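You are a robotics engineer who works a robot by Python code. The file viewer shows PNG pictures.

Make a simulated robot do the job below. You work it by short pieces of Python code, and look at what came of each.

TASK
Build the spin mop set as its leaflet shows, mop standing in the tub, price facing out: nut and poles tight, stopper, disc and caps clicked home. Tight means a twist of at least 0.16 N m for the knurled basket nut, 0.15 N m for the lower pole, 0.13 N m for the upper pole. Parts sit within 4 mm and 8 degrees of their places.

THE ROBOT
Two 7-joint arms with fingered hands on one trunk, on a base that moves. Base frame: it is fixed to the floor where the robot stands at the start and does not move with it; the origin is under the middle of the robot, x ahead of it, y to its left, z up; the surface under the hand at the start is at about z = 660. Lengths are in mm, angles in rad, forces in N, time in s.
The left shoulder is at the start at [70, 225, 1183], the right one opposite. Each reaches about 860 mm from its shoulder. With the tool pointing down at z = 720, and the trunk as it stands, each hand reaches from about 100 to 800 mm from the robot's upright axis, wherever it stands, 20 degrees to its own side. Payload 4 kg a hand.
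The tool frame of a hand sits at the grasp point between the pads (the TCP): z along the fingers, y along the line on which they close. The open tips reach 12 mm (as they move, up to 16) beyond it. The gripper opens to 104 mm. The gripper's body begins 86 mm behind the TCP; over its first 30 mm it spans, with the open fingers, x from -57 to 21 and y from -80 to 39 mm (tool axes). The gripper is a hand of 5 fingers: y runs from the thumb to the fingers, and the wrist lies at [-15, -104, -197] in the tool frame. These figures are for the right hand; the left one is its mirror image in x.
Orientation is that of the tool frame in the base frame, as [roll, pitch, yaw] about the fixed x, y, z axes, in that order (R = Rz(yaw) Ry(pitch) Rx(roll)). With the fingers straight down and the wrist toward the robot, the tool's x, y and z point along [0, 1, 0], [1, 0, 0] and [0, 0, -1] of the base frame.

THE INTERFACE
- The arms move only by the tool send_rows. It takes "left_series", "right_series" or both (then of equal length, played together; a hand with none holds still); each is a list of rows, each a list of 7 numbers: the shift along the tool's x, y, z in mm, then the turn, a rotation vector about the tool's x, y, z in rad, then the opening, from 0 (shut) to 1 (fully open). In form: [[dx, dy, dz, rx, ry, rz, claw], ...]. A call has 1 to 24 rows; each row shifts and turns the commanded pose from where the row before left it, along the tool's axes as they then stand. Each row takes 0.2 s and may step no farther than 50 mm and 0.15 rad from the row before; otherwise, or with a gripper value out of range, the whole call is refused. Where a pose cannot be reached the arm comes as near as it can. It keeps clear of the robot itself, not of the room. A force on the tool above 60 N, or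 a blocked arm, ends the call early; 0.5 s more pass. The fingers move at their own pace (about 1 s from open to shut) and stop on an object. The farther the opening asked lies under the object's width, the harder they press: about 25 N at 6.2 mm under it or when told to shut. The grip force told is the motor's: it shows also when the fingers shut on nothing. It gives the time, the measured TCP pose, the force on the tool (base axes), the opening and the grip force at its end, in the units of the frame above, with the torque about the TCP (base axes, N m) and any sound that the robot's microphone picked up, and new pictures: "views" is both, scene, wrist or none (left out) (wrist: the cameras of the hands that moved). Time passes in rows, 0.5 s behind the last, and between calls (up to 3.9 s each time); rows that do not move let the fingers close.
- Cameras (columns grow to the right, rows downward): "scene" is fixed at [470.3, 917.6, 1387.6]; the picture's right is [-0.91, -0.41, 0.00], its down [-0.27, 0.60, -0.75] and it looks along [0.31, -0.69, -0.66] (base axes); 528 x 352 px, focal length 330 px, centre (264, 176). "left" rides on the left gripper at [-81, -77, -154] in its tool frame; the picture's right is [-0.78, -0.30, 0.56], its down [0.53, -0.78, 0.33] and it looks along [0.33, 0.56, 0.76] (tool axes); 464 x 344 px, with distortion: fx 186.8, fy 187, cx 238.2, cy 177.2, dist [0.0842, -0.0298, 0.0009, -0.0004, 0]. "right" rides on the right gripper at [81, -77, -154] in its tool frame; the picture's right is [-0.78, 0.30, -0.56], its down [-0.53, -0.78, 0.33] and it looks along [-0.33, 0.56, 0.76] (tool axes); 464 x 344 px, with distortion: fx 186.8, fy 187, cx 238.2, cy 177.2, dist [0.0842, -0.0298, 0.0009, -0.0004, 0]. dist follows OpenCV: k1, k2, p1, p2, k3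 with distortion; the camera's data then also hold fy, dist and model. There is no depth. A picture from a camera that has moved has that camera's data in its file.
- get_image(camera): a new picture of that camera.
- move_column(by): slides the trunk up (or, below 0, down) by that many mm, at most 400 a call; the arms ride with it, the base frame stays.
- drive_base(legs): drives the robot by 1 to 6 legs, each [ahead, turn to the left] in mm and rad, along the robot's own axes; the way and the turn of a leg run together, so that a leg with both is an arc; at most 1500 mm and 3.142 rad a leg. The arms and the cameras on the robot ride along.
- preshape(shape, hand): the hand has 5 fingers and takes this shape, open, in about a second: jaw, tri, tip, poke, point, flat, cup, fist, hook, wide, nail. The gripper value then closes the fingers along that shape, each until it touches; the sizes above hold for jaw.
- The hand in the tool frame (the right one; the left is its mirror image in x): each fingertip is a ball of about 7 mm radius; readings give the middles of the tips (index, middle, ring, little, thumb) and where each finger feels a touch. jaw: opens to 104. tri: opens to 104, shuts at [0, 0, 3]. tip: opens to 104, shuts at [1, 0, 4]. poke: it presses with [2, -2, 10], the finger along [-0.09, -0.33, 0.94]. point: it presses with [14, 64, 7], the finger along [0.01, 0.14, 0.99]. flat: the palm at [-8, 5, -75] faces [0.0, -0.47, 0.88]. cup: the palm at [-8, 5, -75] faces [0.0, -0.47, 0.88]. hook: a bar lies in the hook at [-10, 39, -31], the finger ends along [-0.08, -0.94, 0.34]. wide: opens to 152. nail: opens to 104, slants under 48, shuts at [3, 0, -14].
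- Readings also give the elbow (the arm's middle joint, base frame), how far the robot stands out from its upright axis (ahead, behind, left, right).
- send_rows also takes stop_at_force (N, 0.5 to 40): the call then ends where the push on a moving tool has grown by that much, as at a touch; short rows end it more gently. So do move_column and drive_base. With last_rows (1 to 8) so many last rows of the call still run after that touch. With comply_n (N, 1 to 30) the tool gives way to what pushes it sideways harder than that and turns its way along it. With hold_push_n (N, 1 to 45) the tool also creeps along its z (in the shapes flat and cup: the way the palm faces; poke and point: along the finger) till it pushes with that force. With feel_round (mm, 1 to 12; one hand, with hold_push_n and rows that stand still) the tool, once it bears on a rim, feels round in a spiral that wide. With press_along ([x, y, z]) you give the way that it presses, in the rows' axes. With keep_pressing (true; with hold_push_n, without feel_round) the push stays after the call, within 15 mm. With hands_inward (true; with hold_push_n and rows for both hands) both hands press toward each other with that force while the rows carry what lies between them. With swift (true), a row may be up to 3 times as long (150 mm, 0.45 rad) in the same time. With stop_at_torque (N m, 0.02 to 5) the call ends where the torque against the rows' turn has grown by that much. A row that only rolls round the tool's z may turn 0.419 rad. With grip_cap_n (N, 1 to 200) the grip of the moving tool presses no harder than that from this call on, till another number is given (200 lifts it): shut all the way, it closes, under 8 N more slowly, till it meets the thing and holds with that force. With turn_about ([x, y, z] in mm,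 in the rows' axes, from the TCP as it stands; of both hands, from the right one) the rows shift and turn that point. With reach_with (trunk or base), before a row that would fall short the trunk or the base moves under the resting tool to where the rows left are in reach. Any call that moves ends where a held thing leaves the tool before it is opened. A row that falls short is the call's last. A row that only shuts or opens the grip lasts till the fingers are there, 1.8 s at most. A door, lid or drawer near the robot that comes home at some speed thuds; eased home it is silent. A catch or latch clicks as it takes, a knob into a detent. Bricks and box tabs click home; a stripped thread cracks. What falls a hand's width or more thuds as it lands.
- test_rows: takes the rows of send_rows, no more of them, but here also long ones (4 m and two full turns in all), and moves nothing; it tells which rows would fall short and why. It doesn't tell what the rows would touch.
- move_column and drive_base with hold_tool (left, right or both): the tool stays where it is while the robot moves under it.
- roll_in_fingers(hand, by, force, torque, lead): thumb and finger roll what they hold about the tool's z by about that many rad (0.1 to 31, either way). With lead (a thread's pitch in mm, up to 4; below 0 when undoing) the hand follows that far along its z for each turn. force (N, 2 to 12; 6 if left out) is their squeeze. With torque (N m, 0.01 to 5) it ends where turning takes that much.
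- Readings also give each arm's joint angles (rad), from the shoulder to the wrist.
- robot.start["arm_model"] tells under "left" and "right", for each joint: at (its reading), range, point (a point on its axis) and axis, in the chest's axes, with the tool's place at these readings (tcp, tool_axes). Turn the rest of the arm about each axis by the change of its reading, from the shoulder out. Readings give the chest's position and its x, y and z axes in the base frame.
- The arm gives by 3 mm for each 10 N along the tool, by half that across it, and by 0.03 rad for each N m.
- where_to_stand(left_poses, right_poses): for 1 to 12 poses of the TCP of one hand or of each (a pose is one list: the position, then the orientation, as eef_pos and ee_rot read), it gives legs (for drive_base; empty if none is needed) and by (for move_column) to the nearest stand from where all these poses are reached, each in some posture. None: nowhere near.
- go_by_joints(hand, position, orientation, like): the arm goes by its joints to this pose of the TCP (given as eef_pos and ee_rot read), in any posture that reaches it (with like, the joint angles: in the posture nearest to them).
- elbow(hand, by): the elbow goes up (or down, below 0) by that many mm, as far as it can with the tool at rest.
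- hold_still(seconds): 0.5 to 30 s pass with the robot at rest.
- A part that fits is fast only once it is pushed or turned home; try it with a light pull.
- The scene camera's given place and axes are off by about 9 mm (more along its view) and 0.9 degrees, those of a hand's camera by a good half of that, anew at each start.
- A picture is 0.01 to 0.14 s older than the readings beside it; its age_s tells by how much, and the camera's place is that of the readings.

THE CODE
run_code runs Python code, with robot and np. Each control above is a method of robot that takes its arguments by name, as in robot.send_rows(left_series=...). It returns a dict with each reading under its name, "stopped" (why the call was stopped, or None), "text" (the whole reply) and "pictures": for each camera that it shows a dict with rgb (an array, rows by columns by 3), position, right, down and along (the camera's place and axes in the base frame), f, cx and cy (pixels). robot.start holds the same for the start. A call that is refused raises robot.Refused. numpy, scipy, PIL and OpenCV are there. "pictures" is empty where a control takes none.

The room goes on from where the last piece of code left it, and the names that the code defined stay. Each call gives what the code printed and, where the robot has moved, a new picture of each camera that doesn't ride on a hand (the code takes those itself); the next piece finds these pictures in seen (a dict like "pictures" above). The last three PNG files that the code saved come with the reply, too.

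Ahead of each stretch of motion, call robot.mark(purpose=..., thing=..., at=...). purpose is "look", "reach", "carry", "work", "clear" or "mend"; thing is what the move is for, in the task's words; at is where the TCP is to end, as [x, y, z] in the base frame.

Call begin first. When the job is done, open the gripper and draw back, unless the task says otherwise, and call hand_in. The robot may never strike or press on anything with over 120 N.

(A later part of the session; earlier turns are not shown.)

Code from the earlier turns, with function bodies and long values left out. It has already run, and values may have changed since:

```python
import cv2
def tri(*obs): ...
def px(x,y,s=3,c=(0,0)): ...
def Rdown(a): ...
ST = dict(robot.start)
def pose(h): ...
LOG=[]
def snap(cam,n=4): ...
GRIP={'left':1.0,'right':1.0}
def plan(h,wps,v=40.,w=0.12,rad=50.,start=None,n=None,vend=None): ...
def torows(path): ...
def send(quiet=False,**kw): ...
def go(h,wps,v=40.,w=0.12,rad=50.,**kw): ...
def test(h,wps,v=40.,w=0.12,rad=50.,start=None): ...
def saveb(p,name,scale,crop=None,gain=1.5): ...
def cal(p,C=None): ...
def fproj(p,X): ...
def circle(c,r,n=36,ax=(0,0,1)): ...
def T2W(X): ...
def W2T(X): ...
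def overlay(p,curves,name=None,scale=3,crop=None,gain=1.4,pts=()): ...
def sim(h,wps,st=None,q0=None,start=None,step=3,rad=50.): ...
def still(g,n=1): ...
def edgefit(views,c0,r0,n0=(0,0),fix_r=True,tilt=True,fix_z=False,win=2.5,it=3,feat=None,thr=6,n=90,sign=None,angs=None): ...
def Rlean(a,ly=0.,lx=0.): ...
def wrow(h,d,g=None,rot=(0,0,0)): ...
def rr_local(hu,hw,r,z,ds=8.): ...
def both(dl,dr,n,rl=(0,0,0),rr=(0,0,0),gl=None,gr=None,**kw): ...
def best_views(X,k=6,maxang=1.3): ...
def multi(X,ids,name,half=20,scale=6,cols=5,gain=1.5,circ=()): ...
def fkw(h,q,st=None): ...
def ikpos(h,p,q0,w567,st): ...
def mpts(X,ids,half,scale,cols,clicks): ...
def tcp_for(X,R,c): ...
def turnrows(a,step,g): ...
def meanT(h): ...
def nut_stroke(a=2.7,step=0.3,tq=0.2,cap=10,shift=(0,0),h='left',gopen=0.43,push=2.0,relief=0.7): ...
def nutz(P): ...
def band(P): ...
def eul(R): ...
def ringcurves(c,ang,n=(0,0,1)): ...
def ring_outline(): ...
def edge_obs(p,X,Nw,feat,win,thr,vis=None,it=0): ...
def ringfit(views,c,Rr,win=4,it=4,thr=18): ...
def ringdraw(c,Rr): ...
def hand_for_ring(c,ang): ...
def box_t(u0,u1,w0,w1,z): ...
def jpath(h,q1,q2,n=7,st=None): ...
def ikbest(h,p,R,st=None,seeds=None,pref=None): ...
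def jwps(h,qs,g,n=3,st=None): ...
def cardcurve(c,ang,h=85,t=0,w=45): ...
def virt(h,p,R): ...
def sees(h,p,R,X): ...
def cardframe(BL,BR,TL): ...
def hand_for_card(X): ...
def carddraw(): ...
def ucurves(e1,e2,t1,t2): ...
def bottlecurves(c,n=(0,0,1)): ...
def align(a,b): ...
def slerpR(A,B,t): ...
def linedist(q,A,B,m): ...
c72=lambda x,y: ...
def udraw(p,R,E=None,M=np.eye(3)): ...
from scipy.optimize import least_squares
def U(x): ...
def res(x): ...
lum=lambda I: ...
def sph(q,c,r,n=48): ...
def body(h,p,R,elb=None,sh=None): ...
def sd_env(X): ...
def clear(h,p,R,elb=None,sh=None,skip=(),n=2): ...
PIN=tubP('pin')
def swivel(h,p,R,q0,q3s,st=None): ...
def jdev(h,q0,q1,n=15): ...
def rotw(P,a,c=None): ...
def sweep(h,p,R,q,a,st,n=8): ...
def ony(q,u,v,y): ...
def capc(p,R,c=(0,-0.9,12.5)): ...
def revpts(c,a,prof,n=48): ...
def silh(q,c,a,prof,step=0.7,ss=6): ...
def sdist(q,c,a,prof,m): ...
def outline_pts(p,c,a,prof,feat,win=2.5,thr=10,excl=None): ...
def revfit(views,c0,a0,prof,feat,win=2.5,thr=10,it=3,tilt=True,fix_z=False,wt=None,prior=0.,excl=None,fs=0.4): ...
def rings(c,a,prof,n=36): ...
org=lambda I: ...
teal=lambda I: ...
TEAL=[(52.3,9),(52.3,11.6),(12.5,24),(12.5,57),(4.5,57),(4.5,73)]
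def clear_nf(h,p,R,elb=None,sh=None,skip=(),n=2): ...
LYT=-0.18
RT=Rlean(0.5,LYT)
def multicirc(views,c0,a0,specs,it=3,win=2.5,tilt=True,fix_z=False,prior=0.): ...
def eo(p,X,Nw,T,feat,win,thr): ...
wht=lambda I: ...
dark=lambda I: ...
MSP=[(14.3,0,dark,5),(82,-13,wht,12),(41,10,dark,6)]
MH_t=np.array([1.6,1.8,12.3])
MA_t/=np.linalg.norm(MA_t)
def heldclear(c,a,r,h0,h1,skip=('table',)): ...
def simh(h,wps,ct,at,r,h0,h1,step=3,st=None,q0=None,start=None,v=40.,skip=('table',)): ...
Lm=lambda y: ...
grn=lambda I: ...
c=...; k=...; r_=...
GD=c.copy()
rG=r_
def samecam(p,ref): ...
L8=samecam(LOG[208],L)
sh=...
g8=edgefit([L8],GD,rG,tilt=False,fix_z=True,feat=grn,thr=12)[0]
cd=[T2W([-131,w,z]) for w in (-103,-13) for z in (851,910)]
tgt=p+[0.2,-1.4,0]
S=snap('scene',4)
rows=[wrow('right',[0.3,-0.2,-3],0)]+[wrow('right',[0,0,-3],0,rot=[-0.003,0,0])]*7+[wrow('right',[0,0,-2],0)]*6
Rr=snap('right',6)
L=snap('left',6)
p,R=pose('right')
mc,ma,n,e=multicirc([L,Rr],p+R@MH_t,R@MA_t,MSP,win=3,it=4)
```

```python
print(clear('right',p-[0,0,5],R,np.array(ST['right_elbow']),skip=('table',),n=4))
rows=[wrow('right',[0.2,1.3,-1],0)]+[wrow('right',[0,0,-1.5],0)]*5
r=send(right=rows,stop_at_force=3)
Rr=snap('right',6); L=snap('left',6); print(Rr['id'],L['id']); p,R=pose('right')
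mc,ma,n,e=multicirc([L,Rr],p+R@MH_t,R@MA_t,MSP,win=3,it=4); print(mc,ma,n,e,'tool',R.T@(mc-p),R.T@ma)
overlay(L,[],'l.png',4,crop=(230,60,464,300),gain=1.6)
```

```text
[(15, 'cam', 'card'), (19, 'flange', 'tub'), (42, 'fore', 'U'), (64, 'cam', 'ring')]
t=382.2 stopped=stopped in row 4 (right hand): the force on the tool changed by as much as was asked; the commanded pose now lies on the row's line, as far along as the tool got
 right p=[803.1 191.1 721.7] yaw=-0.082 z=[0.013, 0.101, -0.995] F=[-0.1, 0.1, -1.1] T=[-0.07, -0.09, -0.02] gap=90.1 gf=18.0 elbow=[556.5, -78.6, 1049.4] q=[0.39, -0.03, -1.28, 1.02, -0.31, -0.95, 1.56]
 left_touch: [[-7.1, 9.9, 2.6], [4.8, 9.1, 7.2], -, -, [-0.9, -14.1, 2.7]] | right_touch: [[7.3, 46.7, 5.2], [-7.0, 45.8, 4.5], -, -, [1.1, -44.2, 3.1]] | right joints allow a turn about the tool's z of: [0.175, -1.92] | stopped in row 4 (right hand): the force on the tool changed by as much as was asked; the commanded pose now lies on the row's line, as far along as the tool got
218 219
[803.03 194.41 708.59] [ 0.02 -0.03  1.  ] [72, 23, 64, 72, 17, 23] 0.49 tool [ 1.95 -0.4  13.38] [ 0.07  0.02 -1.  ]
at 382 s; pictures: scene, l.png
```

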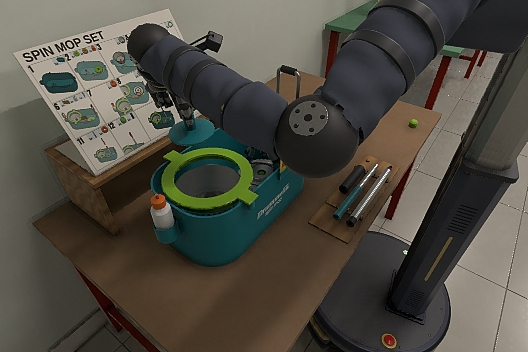

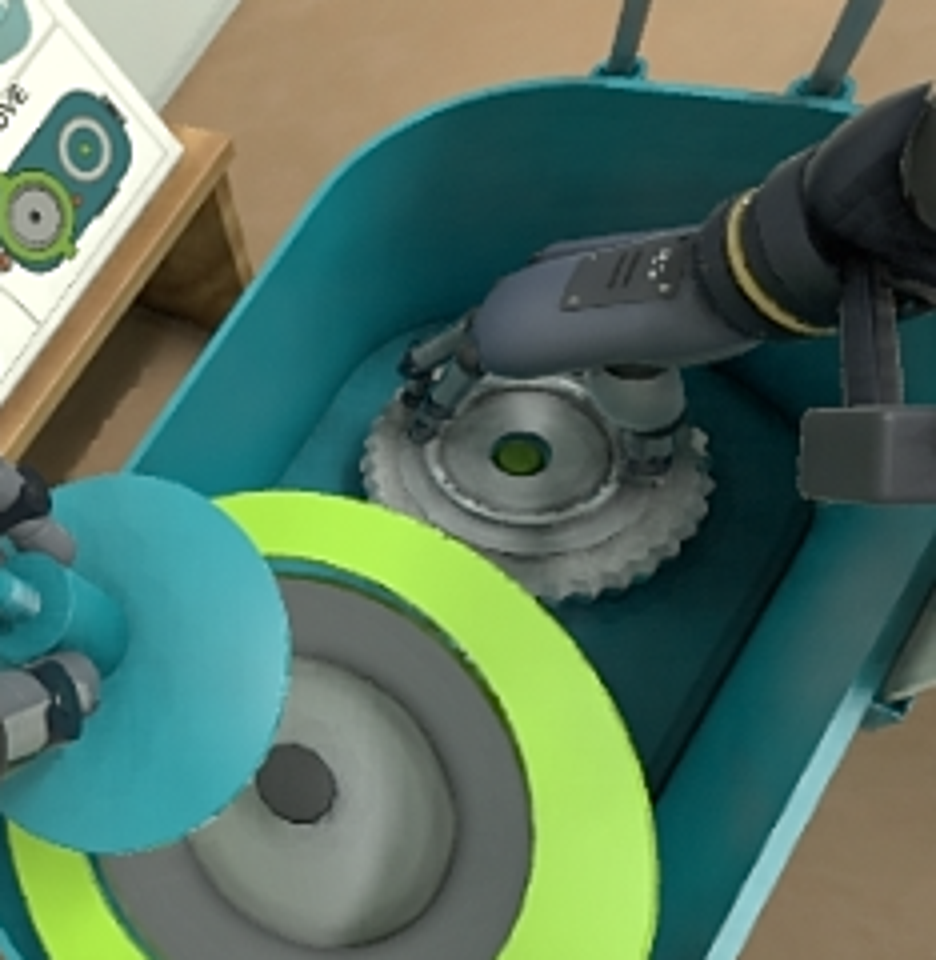

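```python
Xp=np.array([490,100,688]); print(best_views(Xp,16,1.2))
saveb(LOG[207],'r.png',7,crop=(55,170,215,344),gain=1.6)
saveb(LOG[197],'s.png',10,crop=(300,145,410,250),gain=1.3)
i=[i for _,i,_ in best_views(Xp,3,1.2)][0]; saveb(LOG[i],'l.png',3,gain=1.3); print(i)
```

```text
[(np.float64(2.23), 17, 'left'), (np.float64(2.23), 22, 'left'), (np.float64(2.32), 1, 'left'), (np.float64(2.35), 207, 'right'), (np.float64(2.46), 2, 'right'), (np.float64(3.12), 147, 'left'), (np.float64(3.12), 150, 'left'), (np.float64(3.12), 152, 'left'), (np.float64(3.25), 0, 'scene'), (np.float64(3.25), 3, 'scene'), (np.float64(3.25), 6, 'scene'), (np.float64(3.25), 10, 'scene'), (np.float64(3.25), 12, 'scene'), (np.float64(3.25), 14, 'scene'), (np.float64(3.25), 19, 'scene'), (np.float64(3.25), 24, 'scene')]
17
at 382 s; pictures: r.png, s.png, l.png
```

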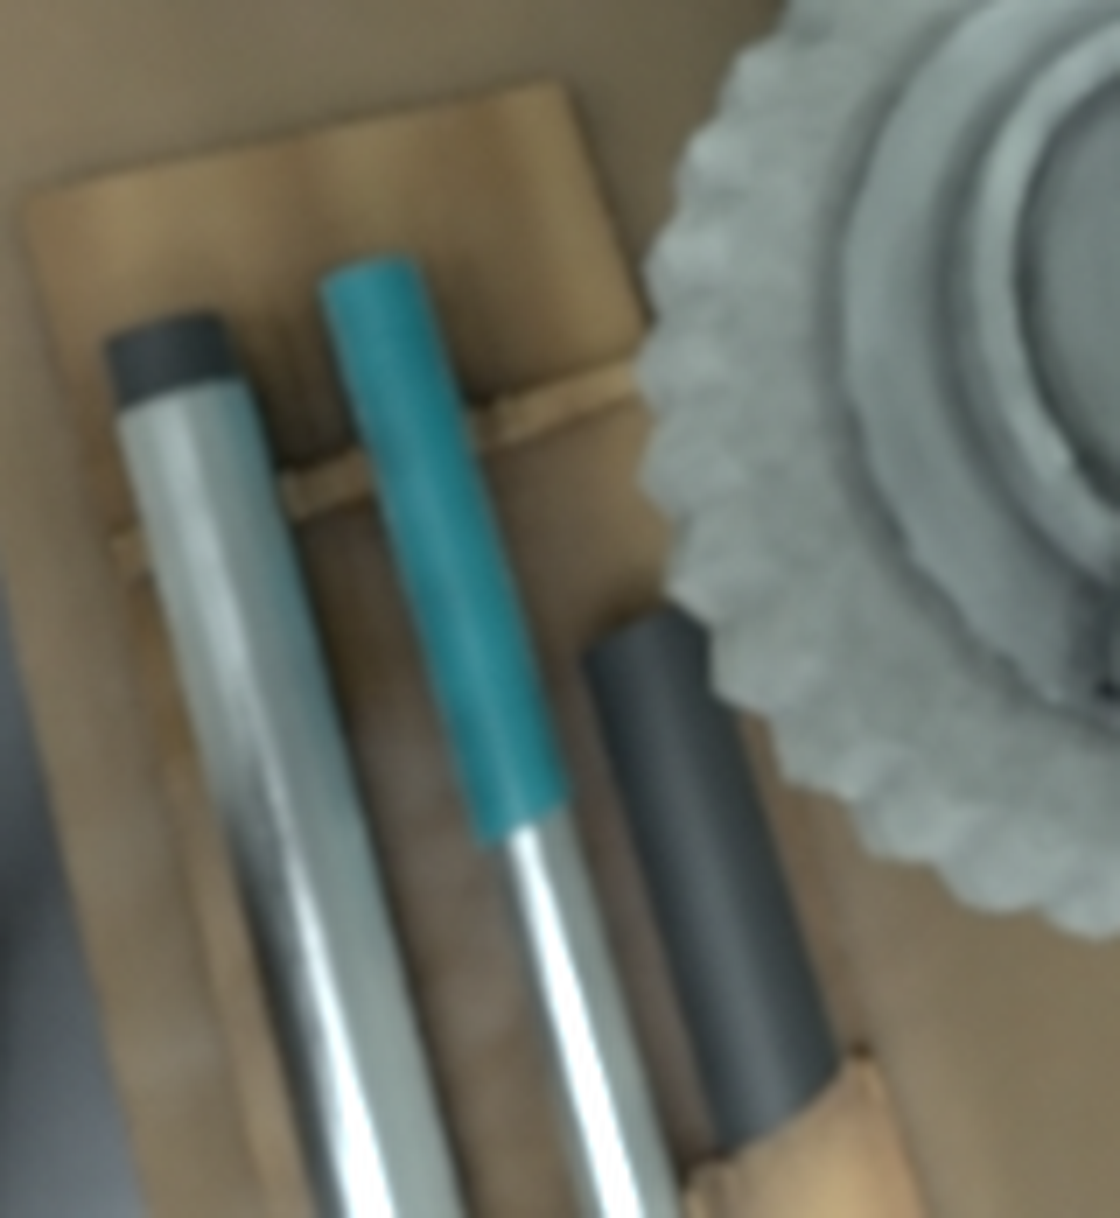

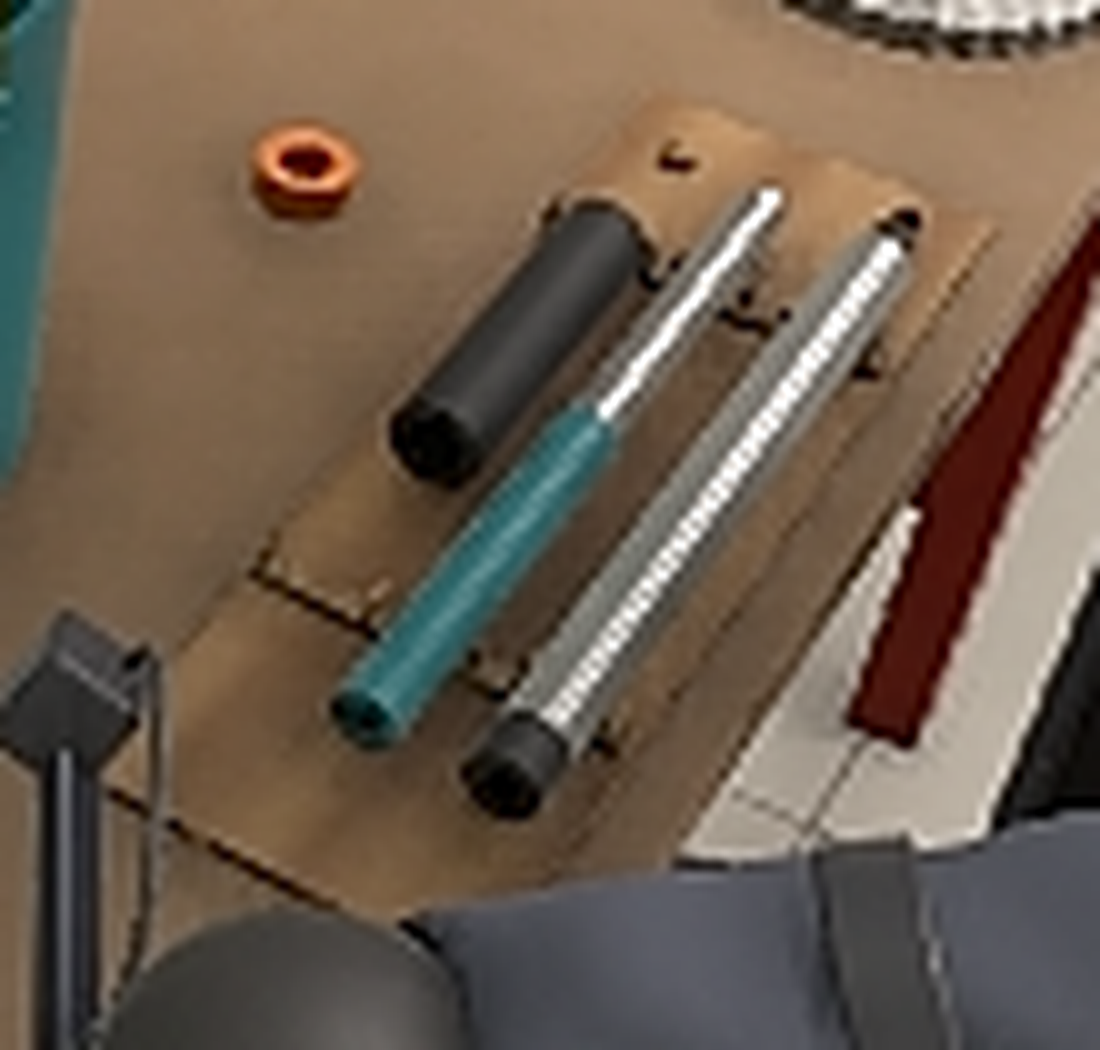

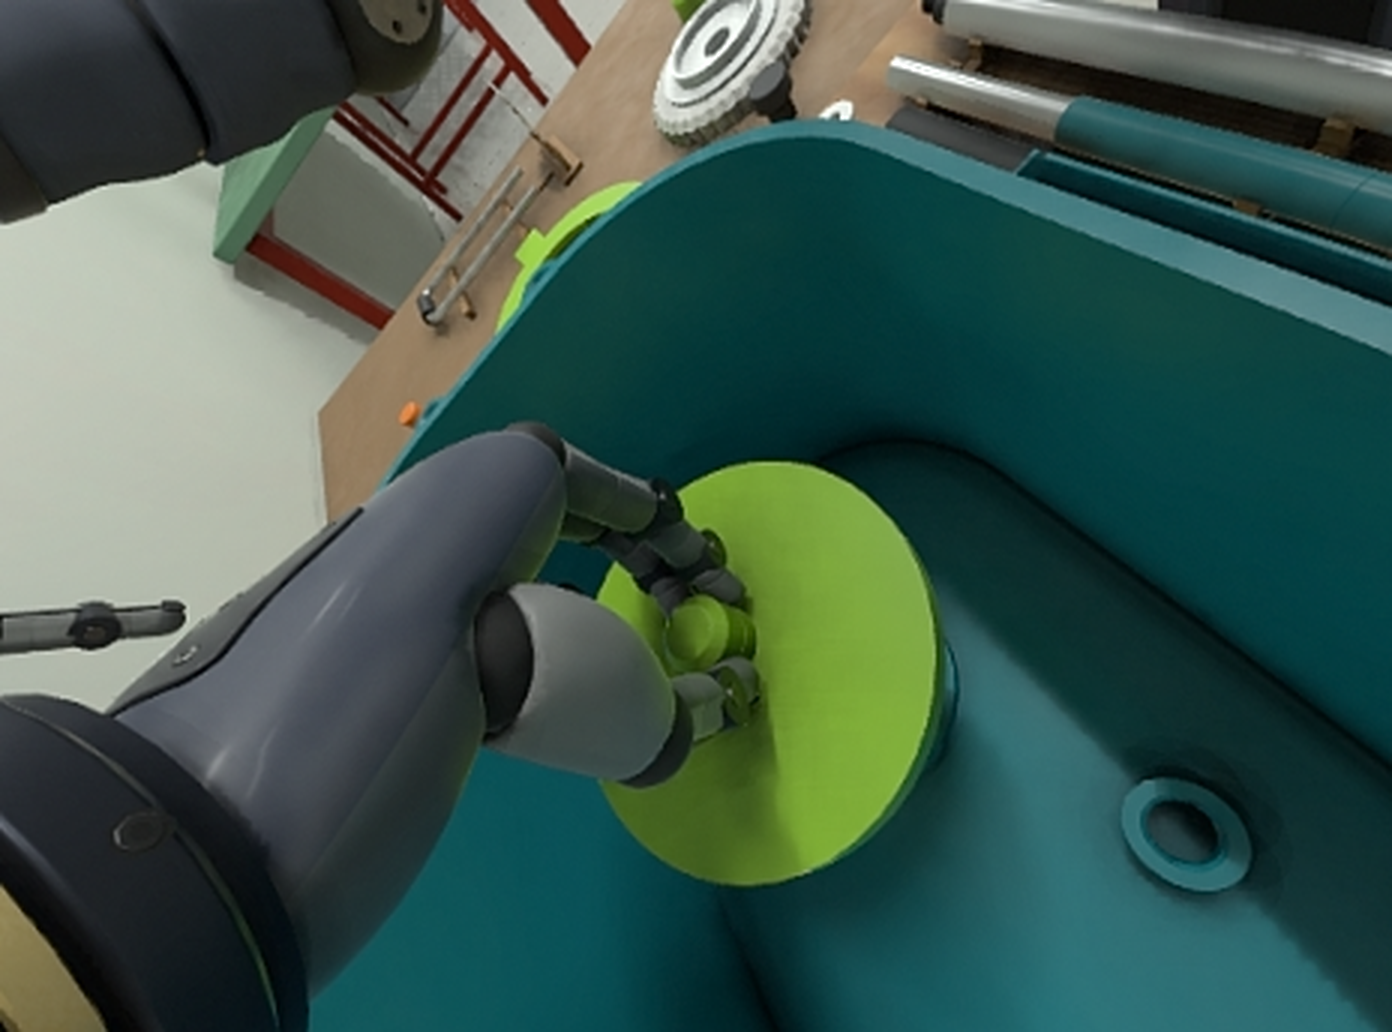

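```python
q7,qs,q17=cal(LOG[207]),cal(LOG[197]),cal(LOG[17])
a=lambda x,y:(q7,*px(x,y,7,(55,170))); b=lambda x,y:(qs,*px(x,y,10,(300,145))); c_=lambda x,y:(q17,*px(x,y,3))
E={}
E['lo0']=tri(a(165,345),b(500,787)); E['up0']=tri(a(370,283),b(362,718)); E['upm']=tri(a(522,810),b(580,425),c_(1075,118)); E['gr0']=tri(a(640,655),b(433,443)); E['gr1']=tri(a(780,1095),b(605,235))
E['lo1']=tri(b(880,250),c_(948,10)); E['lo2']=tri(b(905,218),c_(926,8)); E['up1']=tri(b(765,200),c_(895,73))
for k,(X,e) in E.items(): print(k,X.round(1),e.round(1),W2T(X).round(1))
ids=[207,197,17,170,92,95,96,147]
def poledraw(A,B,prof,n=14):
    a=(B-A)/np.linalg.norm(B-A); return rings(A,a,prof,n)
LO0,LO1=E['lo0'][0],E['lo1'][0]; UP0,UP1=E['up0'][0],E['up1'][0]; GR0,GR1=E['gr0'][0],E['gr1'][0]
print(np.linalg.norm(LO1-LO0),np.linalg.norm(UP1-UP0),np.linalg.norm(E['upm'][0]-UP0),np.linalg.norm(GR1-GR0))
multi(LO1+[20,0,0],[92,95,96,170,103,17],'m.png',half=60,scale=4,cols=3,gain=1.3)
```

```text
lo0 [500.6 259.9 681.7] [0.4 0.4] [-310.  -105.8  681.7]
up0 [542.5 251.9 682.8] [0.5 0.5] [-267.3 -105.3  682.8]
upm [512.4 110.6 689. ] [0.4 0.4 0.6] [-268.6 -249.8  689. ]
gr0 [551.8 124.7 676.6] [1.1 1.1] [-232.8 -228.1  676.6]
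gr1 [526.4  13.9 687.6] [1.4 1.4] [-235.6 -341.8  687.6]
lo1 [440.7 -20.7 685.2] [0.5 0.5] [-312.7 -392.8  685.2]
lo2 [435.7 -42.4 683.8] [0.1 0.1] [-313.3 -415.   683.8]
up1 [480.2 -32.7 682.8] [0.5 0.5] [-271.6 -396.7  682.8]
286.9758537533837 291.38372662724254 144.6569527094781 114.22977886477629
at 382 s; pictures: m.png
```

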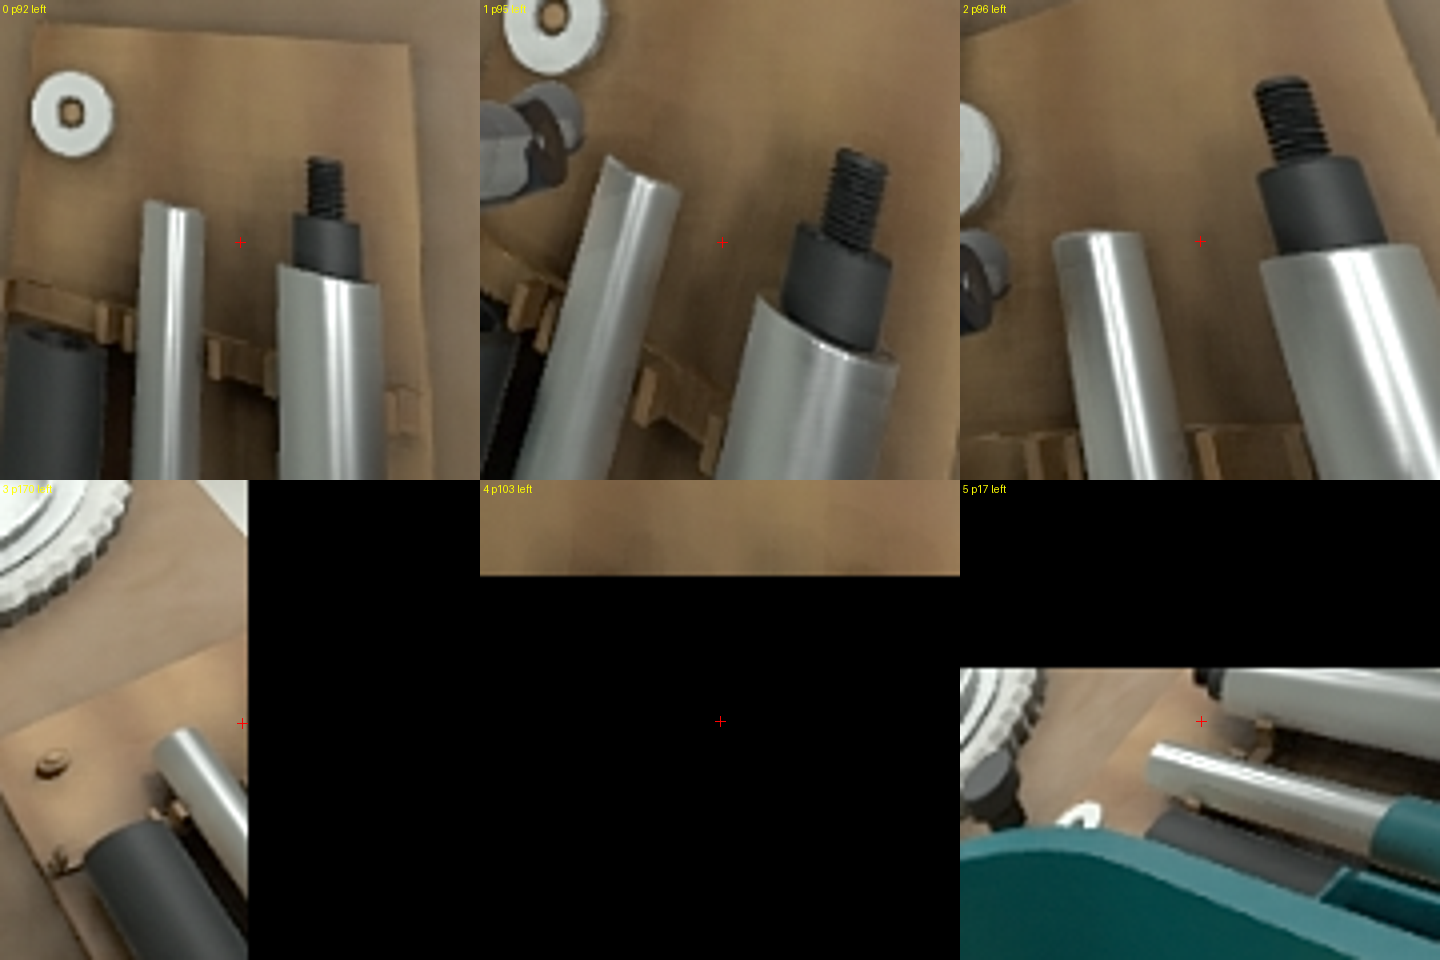

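```python
p,R=pose('right'); GRIP['right']=1.0
PW=np.array([880,70,1080.]); RW=Rdown(1.15)
wr=[(p+[0,0,150],R,1),([815,180,990],Rlean(0.25,0.05),0.8),([850,130,1075],Rdown(0.75),0.6),(PW,RW,0.5)]
qR=sim('right',wr,step=2); test('right',wr); print(sees('right',PW,RW,[np.r_[PIN[:2],708],np.r_[PIN[:2],781]]))
GRIP['right']=0
pl,Rl=pose('left'); L=LOG[219]
cc,ca,info=revfit([L],pl+Rl@[6.3,-2.2,48.6],Rl@(RT.T@[0,0,1.]),TEAL[:2],teal,it=3,prior=30); print(cc,ca,info,Rl.T@(cc-pl),Rl.T@ca)
TE_t=np.array([6.3,-2.2,48.6]); TA_t=Rlean(0,LYT).T@np.array([-0.003,0.015,1.]); TA_t/=np.linalg.norm(TA_t); print(TA_t)
RTp=Rlean(-1.9,LYT); RTp=align(RTp@TA_t,np.array([0,0,1.]))@RTp; MC=np.array([803.0,194.3,708.])
pTp=tcp_for(MC,RTp,TE_t); print(pTp)
wl=[([835,265,960],slerpR(Rl,RTp,0.6),0),(pTp+[0,3,150],RTp,0),(pTp+[0,0,30],RTp,0),(pTp,RTp,0)]
simh('left',wl,TE_t,TA_t,53,0,12,step=2); test('left',wl)
```

```text
[803. 191. 722.] e=0 [ 0.39 -0.03 -1.28  1.01 -0.31 -0.94  1.56] elb [ 557.  -79. 1050.] [(17, 'cam', 'card'), (22, 'flange', 'tub')]
[803. 191. 774.] e=0 [ 0.4   0.05 -1.26  1.26 -0.24 -1.11  1.46] elb [ 560. -103. 1050.] [(30, 'cam', 'card'), (36, 'fore', 'U')]
[804. 191. 853.] e=0 [ 0.44  0.1  -1.23  1.54 -0.16 -1.33  1.35] elb [ 571. -121. 1056.] [(49, 'fore', 'U'), (50, 'flange', 'Ugrip')]
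[809. 186. 931.] e=0 [ 0.54  0.16 -1.19  1.76  0.   -1.46  1.16] elb [ 600. -140. 1074.] [(47, 'palm', 'Ugrip'), (56, 'palm', 'U')]
[820. 173. 999.] e=0 [ 0.67  0.23 -1.14  1.9   0.24 -1.5   0.92] elb [ 635. -164. 1103.] [(67, 'thumb', 'Ugrip'), (77, 'thumb', 'U')]
[ 836.  150. 1041.] e=0 [ 0.78  0.32 -1.07  1.94  0.5  -1.44  0.68] elb [ 655. -195. 1132.] [(73, 'thumb', 'Ugrip'), (86, 'thumb', 'U')]
[ 853.  124. 1072.] e=0 [ 0.86  0.41 -1.    1.92  0.76 -1.37  0.38] elb [ 666. -224. 1159.] [(92, 'thumb', 'Ugrip'), (105, 'thumb', 'U')]
[ 870.   89. 1078.] e=0 [ 0.9   0.49 -0.95  1.83  1.03 -1.29  0.01] elb [ 663. -251. 1175.] [(105, 'thumb', 'Ugrip'), (113, 'thumb', 'U')]
[ 880.   70. 1080.] e=0 [ 0.91  0.52 -0.92  1.76  1.18 -1.28 -0.21] elb [ 663. -260. 1183.] [(116, 'thumb', 'Ugrip'), (122, 'thumb', 'U')]
every row is in reach
right fingertips at the last pose, as now bent (base frame): [[891.0, 119.0, 1074.0], [907.0, 112.0, 1075.0], [900.0, 56.0, 1146.0], [911.0, 50.0, 1151.0], [859.0, 25.0, 1076.0]]
(array([ 773.,   32., 1233.]), [((130, 190), 'ok'), ((134, 181), 'ok')])
[879.8  402.81 956.42] [0.03 0.03 1.  ] [(169, 0.12, -0.0)] [ 4.23 -2.3  49.51] [-0.13  0.   -0.99]
[-0.16 -0.   -0.99]
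[803.91 191.51 756.97]
[ 885.  405. 1006.] e=0 [ 0.45  0.92 -0.46  1.64  1.41 -1.15 -0.41] elb [ 545.  602. 1174.] [(156, 'thumb', 'bottle')] held (92, 'bottle')
[874. 374. 996.] e=0 [ 0.48  0.87 -0.51  1.64  1.43 -1.19 -0.52] elb [ 555.  590. 1165.] [(155, 'fing', 'ring')] held (89, 'ring')
[857. 327. 980.] e=0 [ 0.52  0.78 -0.59  1.62  1.44 -1.26 -0.66] elb [ 573.  568. 1151.] [(140, 'fing', 'ring')] held (74, 'ring')
[841. 281. 965.] e=0 [ 0.57  0.68 -0.68  1.59  1.44 -1.34 -0.8 ] elb [ 594.  541. 1138.] [(129, 'fing', 'ring')] held (58, 'ring')
[825. 242. 942.] e=0 [ 0.61  0.58 -0.77  1.52  1.43 -1.4  -0.96] elb [ 612.  511. 1128.] [(104, 'fing', 'Ugrip')] held (36, 'ring')
[809. 206. 912.] e=0 [ 0.64  0.46 -0.87  1.41  1.41 -1.45 -1.14] elb [ 629.  476. 1118.] [(69, 'fing', 'U')] held (40, 'ring')
[804. 193. 838.] e=0 [ 0.62  0.35 -0.93  1.17  1.37 -1.38 -1.36] elb [ 629.  441. 1103.] [(50, 'thumb', 'ring')] held (54, 'ring')
[804. 192. 767.] e=0 [ 0.61  0.23 -0.94  0.85  1.37 -1.28 -1.57] elb [ 632.  402. 1093.] [(42, 'flange', 'ring')] held (55, 'ring')
[804. 192. 757.] e=0 [ 0.62  0.2  -0.94  0.78  1.37 -1.27 -1.61] elb [ 634.  394. 1093.] [(38, 'flange', 'ring')] held (55, 'ring')
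every row is in reach
left fingertips at the last pose, as now bent (base frame): [[791.0, 181.0, 755.0], [807.0, 177.0, 752.0], [839.0, 184.0, 817.0], [852.0, 180.0, 819.0], [809.0, 210.0, 754.0]]
at 382 s; pictures: scene
```

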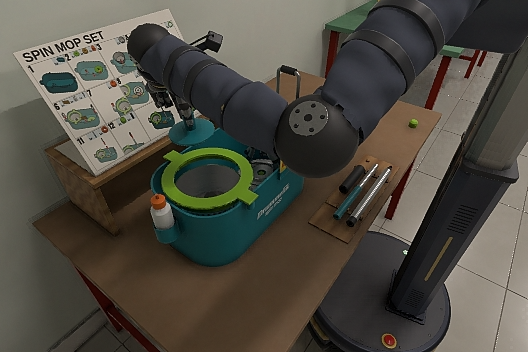

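```python
robot.mark(purpose='clear',thing='mop head',at=[float(v) for v in PW])
r=send(right=[wrow('right',[0,0,0.8],1.0)],quiet=True)
r=go('right',wr,v=38)
Rr=snap('right',8); L=snap('left',8); print(Rr['id'],L['id'])
for vs in ([L],[Rr],[L,Rr]):
    print(multicirc(vs,MC,[0,0,1],[(14.3,0,dark,5),(41,10,dark,6),(82,-13,lambda I:I[...,0],15)],win=3,it=4,tilt=len(vs)>1,fix_z=len(vs)<2))
overlay(Rr,rings(MC,[0,0,1.],[(14.3,0),(45,10),(82,-13)],60),'r.png',4,crop=(40,80,260,300),gain=1.5)
overlay(L,rings(MC,[0,0,1.],[(14.3,0),(45,10),(82,-13)],60),'l.png',4,crop=(230,60,464,300),gain=1.5)
```

```text
t=387.3 stopped=None
 right p=[ 878.6   69.3 1082.2] yaw=1.156 z=[0.005, 0.004, -1.0] F=[-0.8, 0.7, -0.7] T=[0.02, 0.01, 0.01] gap=52.1 gf=0.0 elbow=[663.9, -266.1, 1184.3] q=[0.92, 0.54, -0.93, 1.78, 1.19, -1.26, -0.2]
 left_touch: [[-6.9, 10.5, 3.0], [4.7, 9.4, 7.0], -, -, [-0.7, -14.3, 2.8]] | right joints allow a turn about the tool's z of: [1.571, -2.793]
220 221
(array([802.48, 194.07, 708.  ]), array([0., 0., 1.]), [72, 72, 44], 0.25)
(array([802.23, 195.67, 708.  ]), array([0., 0., 1.]), [72, 66, 47], 0.24)
(array([802.3 , 195.02, 709.43]), array([ 0.  , -0.01,  1.  ]), [72, 72, 44, 72, 66, 46], 0.25)
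at 387 s; pictures: scene, r.png, l.png
```

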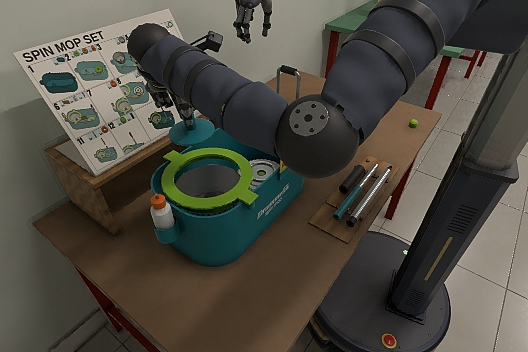

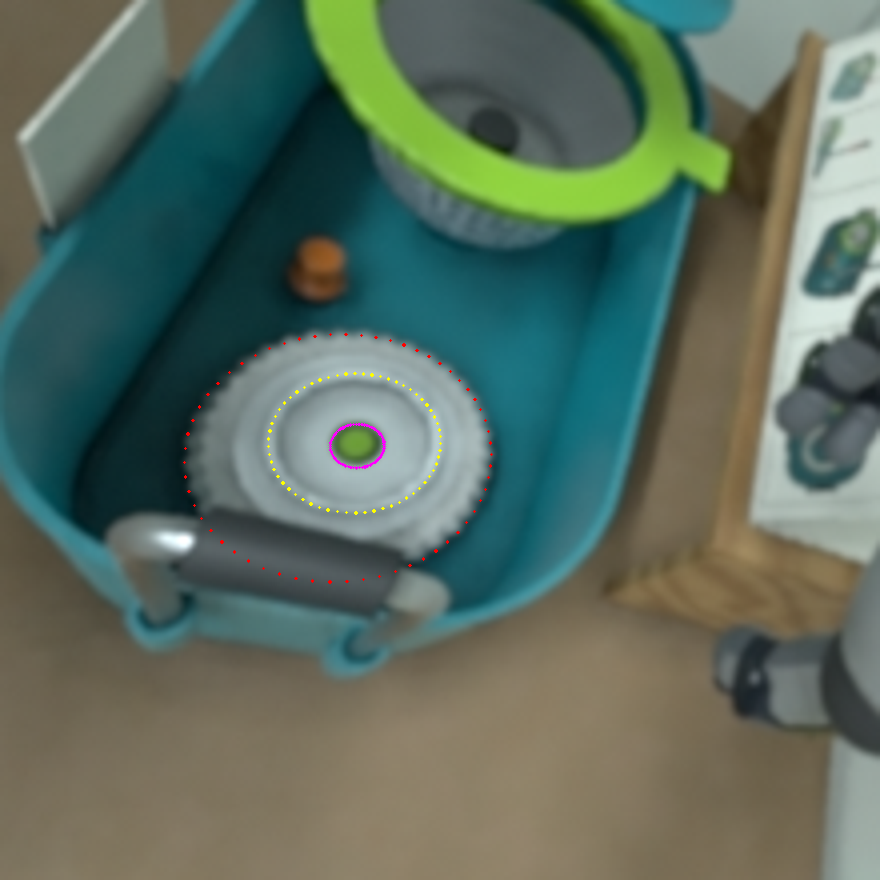

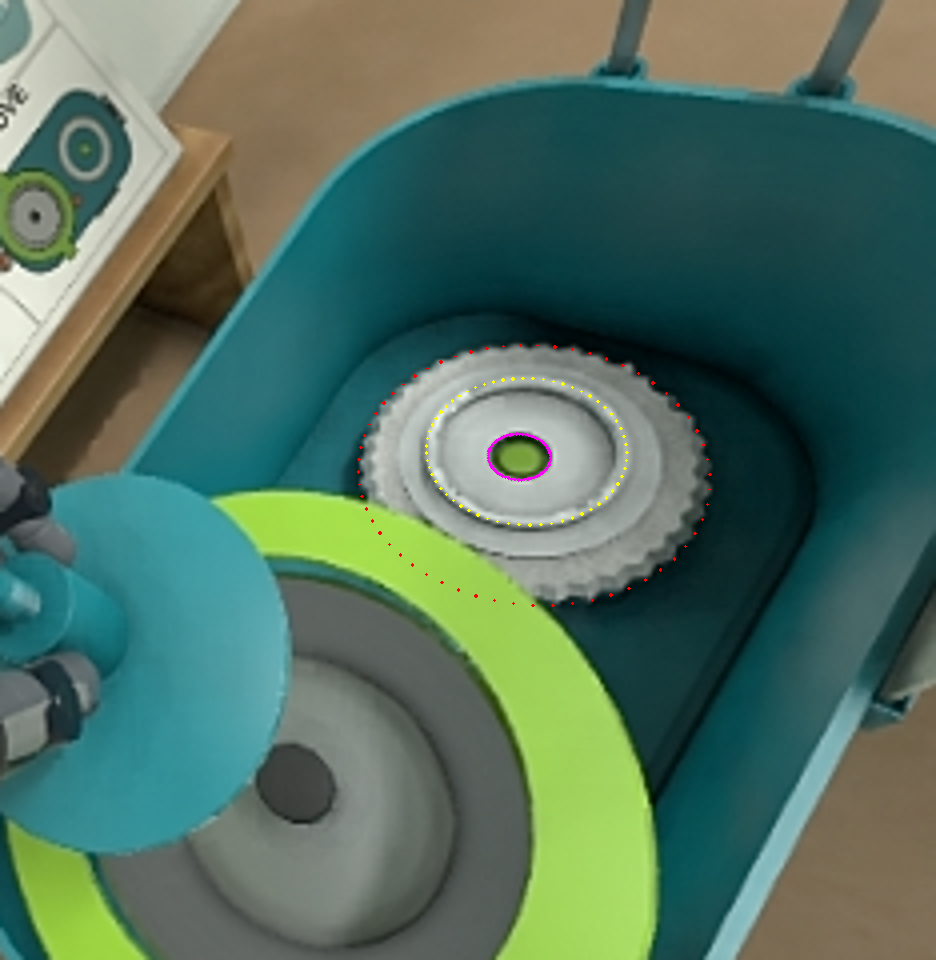

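```python
MC=np.array([802.4,194.9,709.]); pTp=tcp_for(MC,RTp,TE_t)
robot.mark(purpose='carry',thing='teal disc',at=[float(v) for v in pTp])
wl=[([835,265,960],slerpR(Rl,RTp,0.6),0),(pTp+[0,3,150],RTp,0),(pTp+[0,0,22],RTp,0)]
r=send(left=torows(plan('left',wl,v=36))+still(0,1))
Rr=snap('right',8); L=snap('left',8); print(Rr['id'],L['id']); p,R=pose('left')
tl=lambda I:(I[...,1]+I[...,2])/2-I[...,0]
for vs in ([L],[L,Rr]):
    cc,ca,info=revfit(vs,p+R@TE_t,R@TA_t,TEAL[:2],tl,it=3,prior=10,thr=8); print(cc,ca,info,R.T@(cc-p),R.T@ca)
cs=rings(cc,ca,TEAL[1:4])+rings(MC,[0,0,1.],[(60,0),(82,-13)],60)
overlay(Rr,cs,'r.png',6,crop=(60,120,200,260),gain=1.7)
overlay(L,cs,'l.png',4,crop=(140,100,380,330),gain=1.7)
```

```text
t=391.1 stopped=None
 left p=[804.7 191.9 780.1] yaw=-1.898 z=[-0.153, 0.061, -0.986] F=[-0.3, 0.6, -0.8] T=[0.0, -0.04, -0.01] gap=18.3 gf=21.4 elbow=[631.2, 411.4, 1091.8] q=[0.61, 0.26, -0.93, 0.92, 1.35, -1.3, -1.52]
 left_touch: [[-5.6, 11.3, 2.8], [6.1, 9.6, 6.9], -, -, [-0.1, -13.9, 2.9]] | left joints allow a turn about the tool's z of: [0.524, -2.618]
222 223
[801.6  195.03 732.99] [ 0.03 -0.06  1.  ] [(198, 0.13, 0.01)] [ 3.85 -1.56 47.13] [-0.11  0.04 -0.99]
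[801.61 195.14 733.26] [ 0.04 -0.06  1.  ] [(198, 0.13, -0.02), (65, 0.31, -0.05)] [ 3.78 -1.68 46.88] [-0.11  0.04 -0.99]
at 391 s; pictures: scene, r.png, l.png
```

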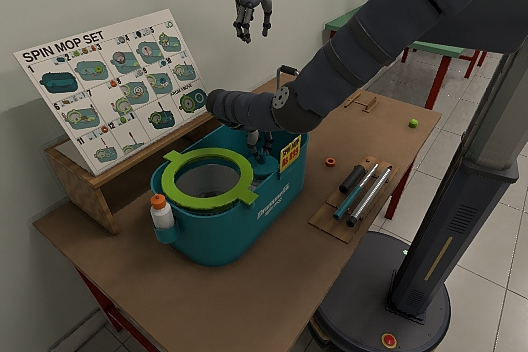

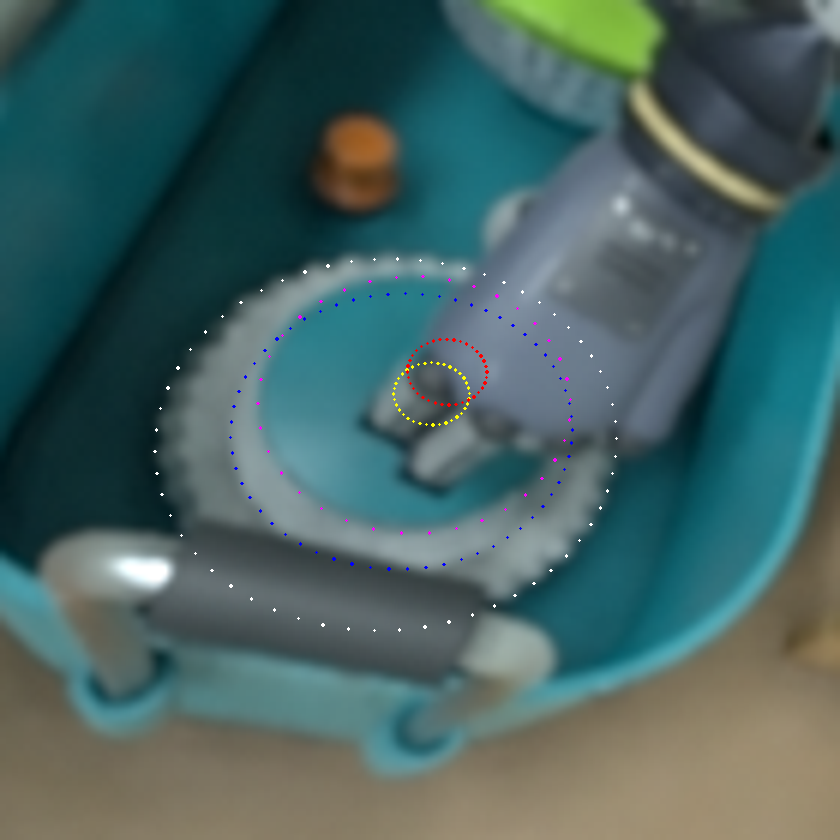

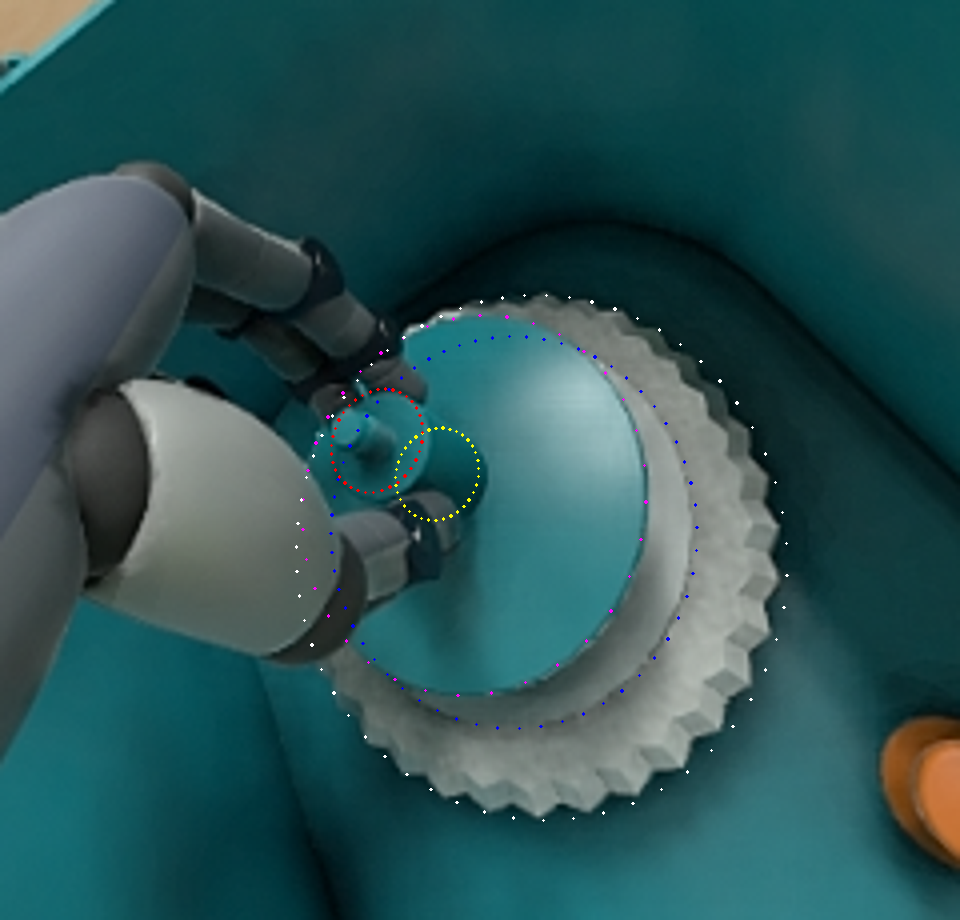

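```python
saveb(L,'l.png',14,crop=(210,185,275,240),gain=2.0)
saveb(LOG[196],'l2.png',14,crop=(220,195,285,250),gain=1.4)
ck=lambda I:I[...,0]
for v in (L,Rr): print(v['cam'],multicirc([v],MC,[0,0,1],[(82,-13,ck,12)],win=3,it=4,tilt=False,fix_z=True))
print('ref',multicirc([LOG[220]],MC,[0,0,1],[(82,-13,ck,12)],win=3,it=4,tilt=False,fix_z=True),multicirc([LOG[221]],MC,[0,0,1],[(82,-13,ck,12)],win=3,it=4,tilt=False,fix_z=True))
```

```text
left (array([803.21, 193.12, 709.  ]), array([0., 0., 1.]), [31], 0.12)
right (array([803.09, 196.74, 709.  ]), array([0., 0., 1.]), [35], 0.25)
ref (array([802.22, 194.67, 709.  ]), array([0., 0., 1.]), [46], 0.36) (array([804.67, 195.66, 709.  ]), array([0., 0., 1.]), [41], 0.36)
at 391 s; pictures: l.png, l2.png
```

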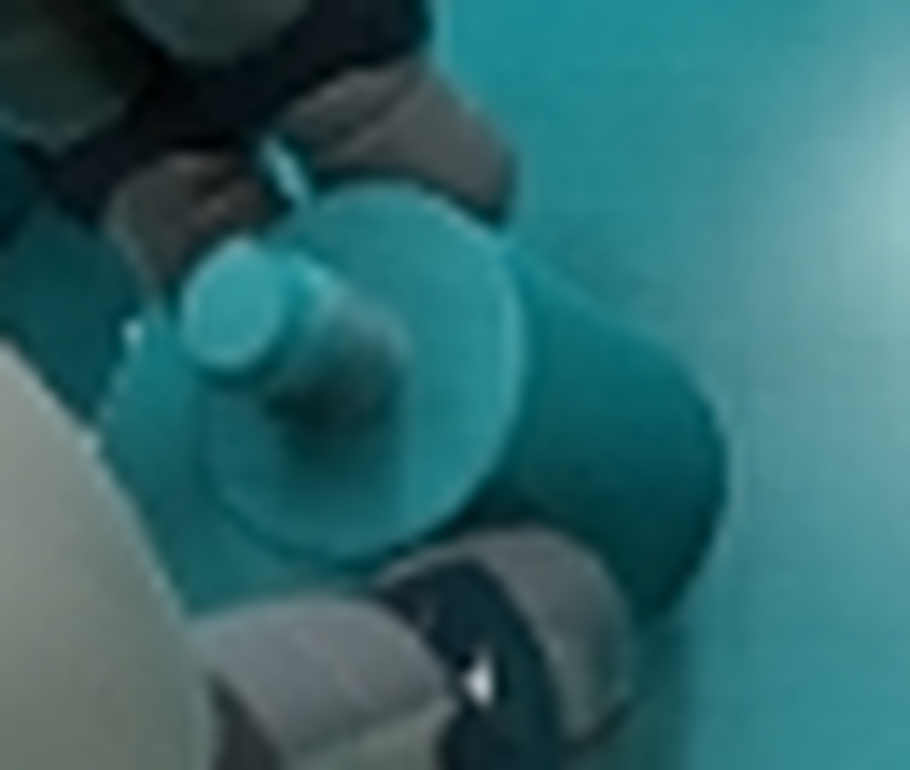

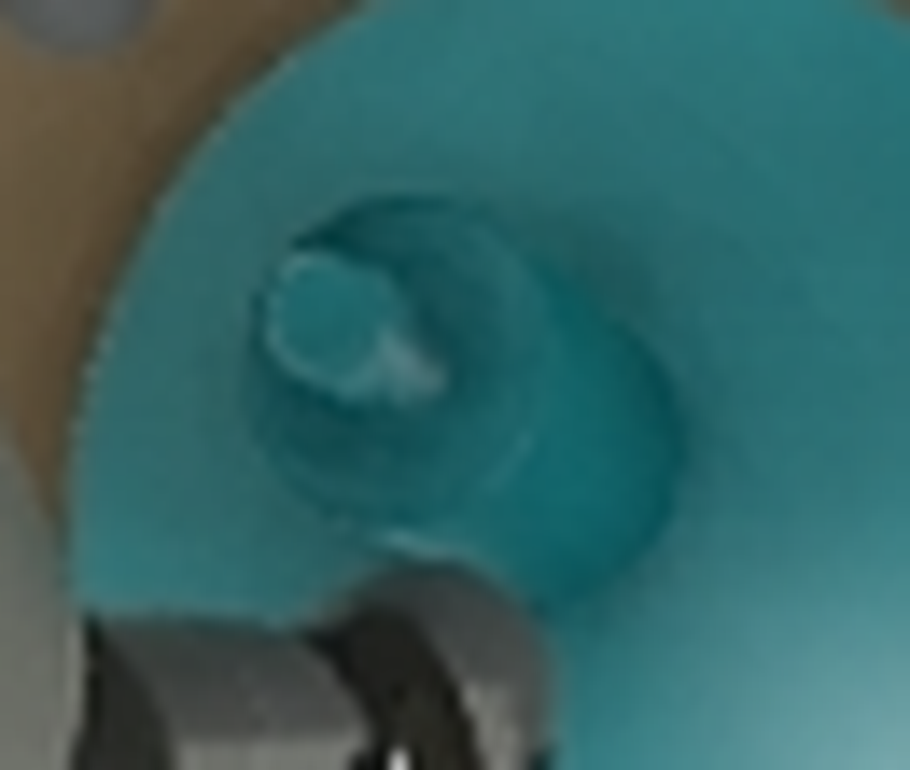

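```python
def tealfit(views,c0,a0,tips,zt=73,it=2):
    c=np.array(c0,float); a=np.array(a0,float)
    for k in range(it):
        obs=[(cal(v),outline_pts(v,c,a,TEAL[:2],tl,2,8)) for v in views]
        def un(x): aa=a+np.r_[x[3],x[4],0]; return c+x[:3],aa/np.linalg.norm(aa)
        def f(x):
            cc,aa=un(x); return np.r_[np.concatenate([sdist(q,cc,aa,TEAL[:2],m) for q,m in obs]),np.concatenate([6*(fproj(cal(v),cc+zt*aa)[0]-m) for v,m in tips])]
        s=least_squares(f,np.zeros(5),loss='soft_l1',f_scale=0.5,x_scale=[1,1,1,.02,.02]); c,a=un(s.x)
    return c,a,np.round(s.fun[-2:]/6,2)
print('table',tealfit([LOG[196]],np.r_[614.8,587.8,661],[0,0,1],[(LOG[196],px(325,313,14,(220,195)))]))
for vs in ([L],[L,Rr]):
    cc,ca,e=tealfit(vs,cc,ca,[(L,px(232,305,14,(210,185)))]); print(cc,ca,e,R.T@(cc-p),R.T@ca)
```

```text
table (array([614.64, 587.63, 662.84]), array([-0.01, -0.02,  1.  ]), array([-0.02,  0.  ]))
[801.75 194.5  731.77] [ 0.04 -0.03  1.  ] [-0.08 -0.06] [ 4.37 -1.1  48.28] [-0.12  0.01 -0.99]
[801.59 195.   732.78] [ 0.05 -0.04  1.  ] [-1.23 -0.17] [ 3.89 -1.54 47.34] [-0.11  0.01 -0.99]
at 391 s; pictures: none, as the robot has not moved
```

```python
p,R=pose('left'); c0=np.array([801.7,194.7,732.]); dR=align(np.array([0.045,-0.02,1.])/np.linalg.norm([0.045,-0.02,1.]),np.array([0,0,1.]))
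R2=dR@R; p2=np.array([802.7,194.9,724.])+dR@(p-c0); print(p2)
rows=torows(plan('left',[(p2,R2,0)],v=5,w=0.025))
rows+=[[*map(float,R2.T@[0,0,-2.2]),0,0,0,0]]*9
ST.pop('heard',None)
r=send(left=rows,stop_at_force=3,grip_cap_n=25); print(r.get('heard'))
Rr=snap('right',8); L=snap('left',8); print(Rr['id'],L['id']); p,R=pose('left')
cc,ca,info=revfit([L,Rr],p+R@[4,-1.3,48],[0,0,1],TEAL[:2],tl,it=3,prior=10,thr=8); print(cc,ca,info,R.T@(cc-p),R.T@ca)
print(multicirc([L,Rr],MC,[0,0,1],[(82,-13,ck,12)],win=3,it=4,tilt=False,fix_z=True))
cs=rings(cc,ca,TEAL[1:4])+rings(MC,[0,0,1.],[(60,0),(82,-13)],60)
overlay(Rr,cs,'r.png',6,crop=(60,120,200,260),gain=1.7)
overlay(L,cs,'l.png',4,crop=(140,100,380,330),gain=1.7)
```

```text
[803.53 193.06 772.23]
t=393.9 stopped=stopped in row 11 (left hand): the force on the tool changed by as much as was asked; the commanded pose now lies on the row's line, as far along as the tool got
 left p=[802.4 192.4 760. ] yaw=-1.898 z=[-0.114, 0.035, -0.993] F=[0.8, -0.2, -1.2] T=[-0.02, -0.02, -0.03] gap=17.0 gf=25.4 elbow=[623.9, 406.6, 1086.3] q=[0.58, 0.24, -0.92, 0.88, 1.35, -1.24, -1.6]
 left_touch: [[-7.1, 9.8, 2.7], [5.1, 10.5, 7.0], -, -, [-0.5, -13.6, 3.1]] | left joints allow a turn about the tool's z of: [0.524, -2.269] | heard: snap | stopped in row 11 (left hand): the force on the tool changed by as much as was asked; the commanded pose now lies on the row's line, as far along as the tool got
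snap
224 225
[801.52 194.19 712.18] [-0.   -0.03  1.  ] [(196, 0.11, -0.0), (61, 0.74, -0.71)] [ 4.28 -1.58 47.65] [-0.11  0.03 -0.99]
(array([801.54, 193.99, 709.  ]), array([0., 0., 1.]), [33, 32], 0.25)
at 394 s; pictures: scene, r.png, l.png
```

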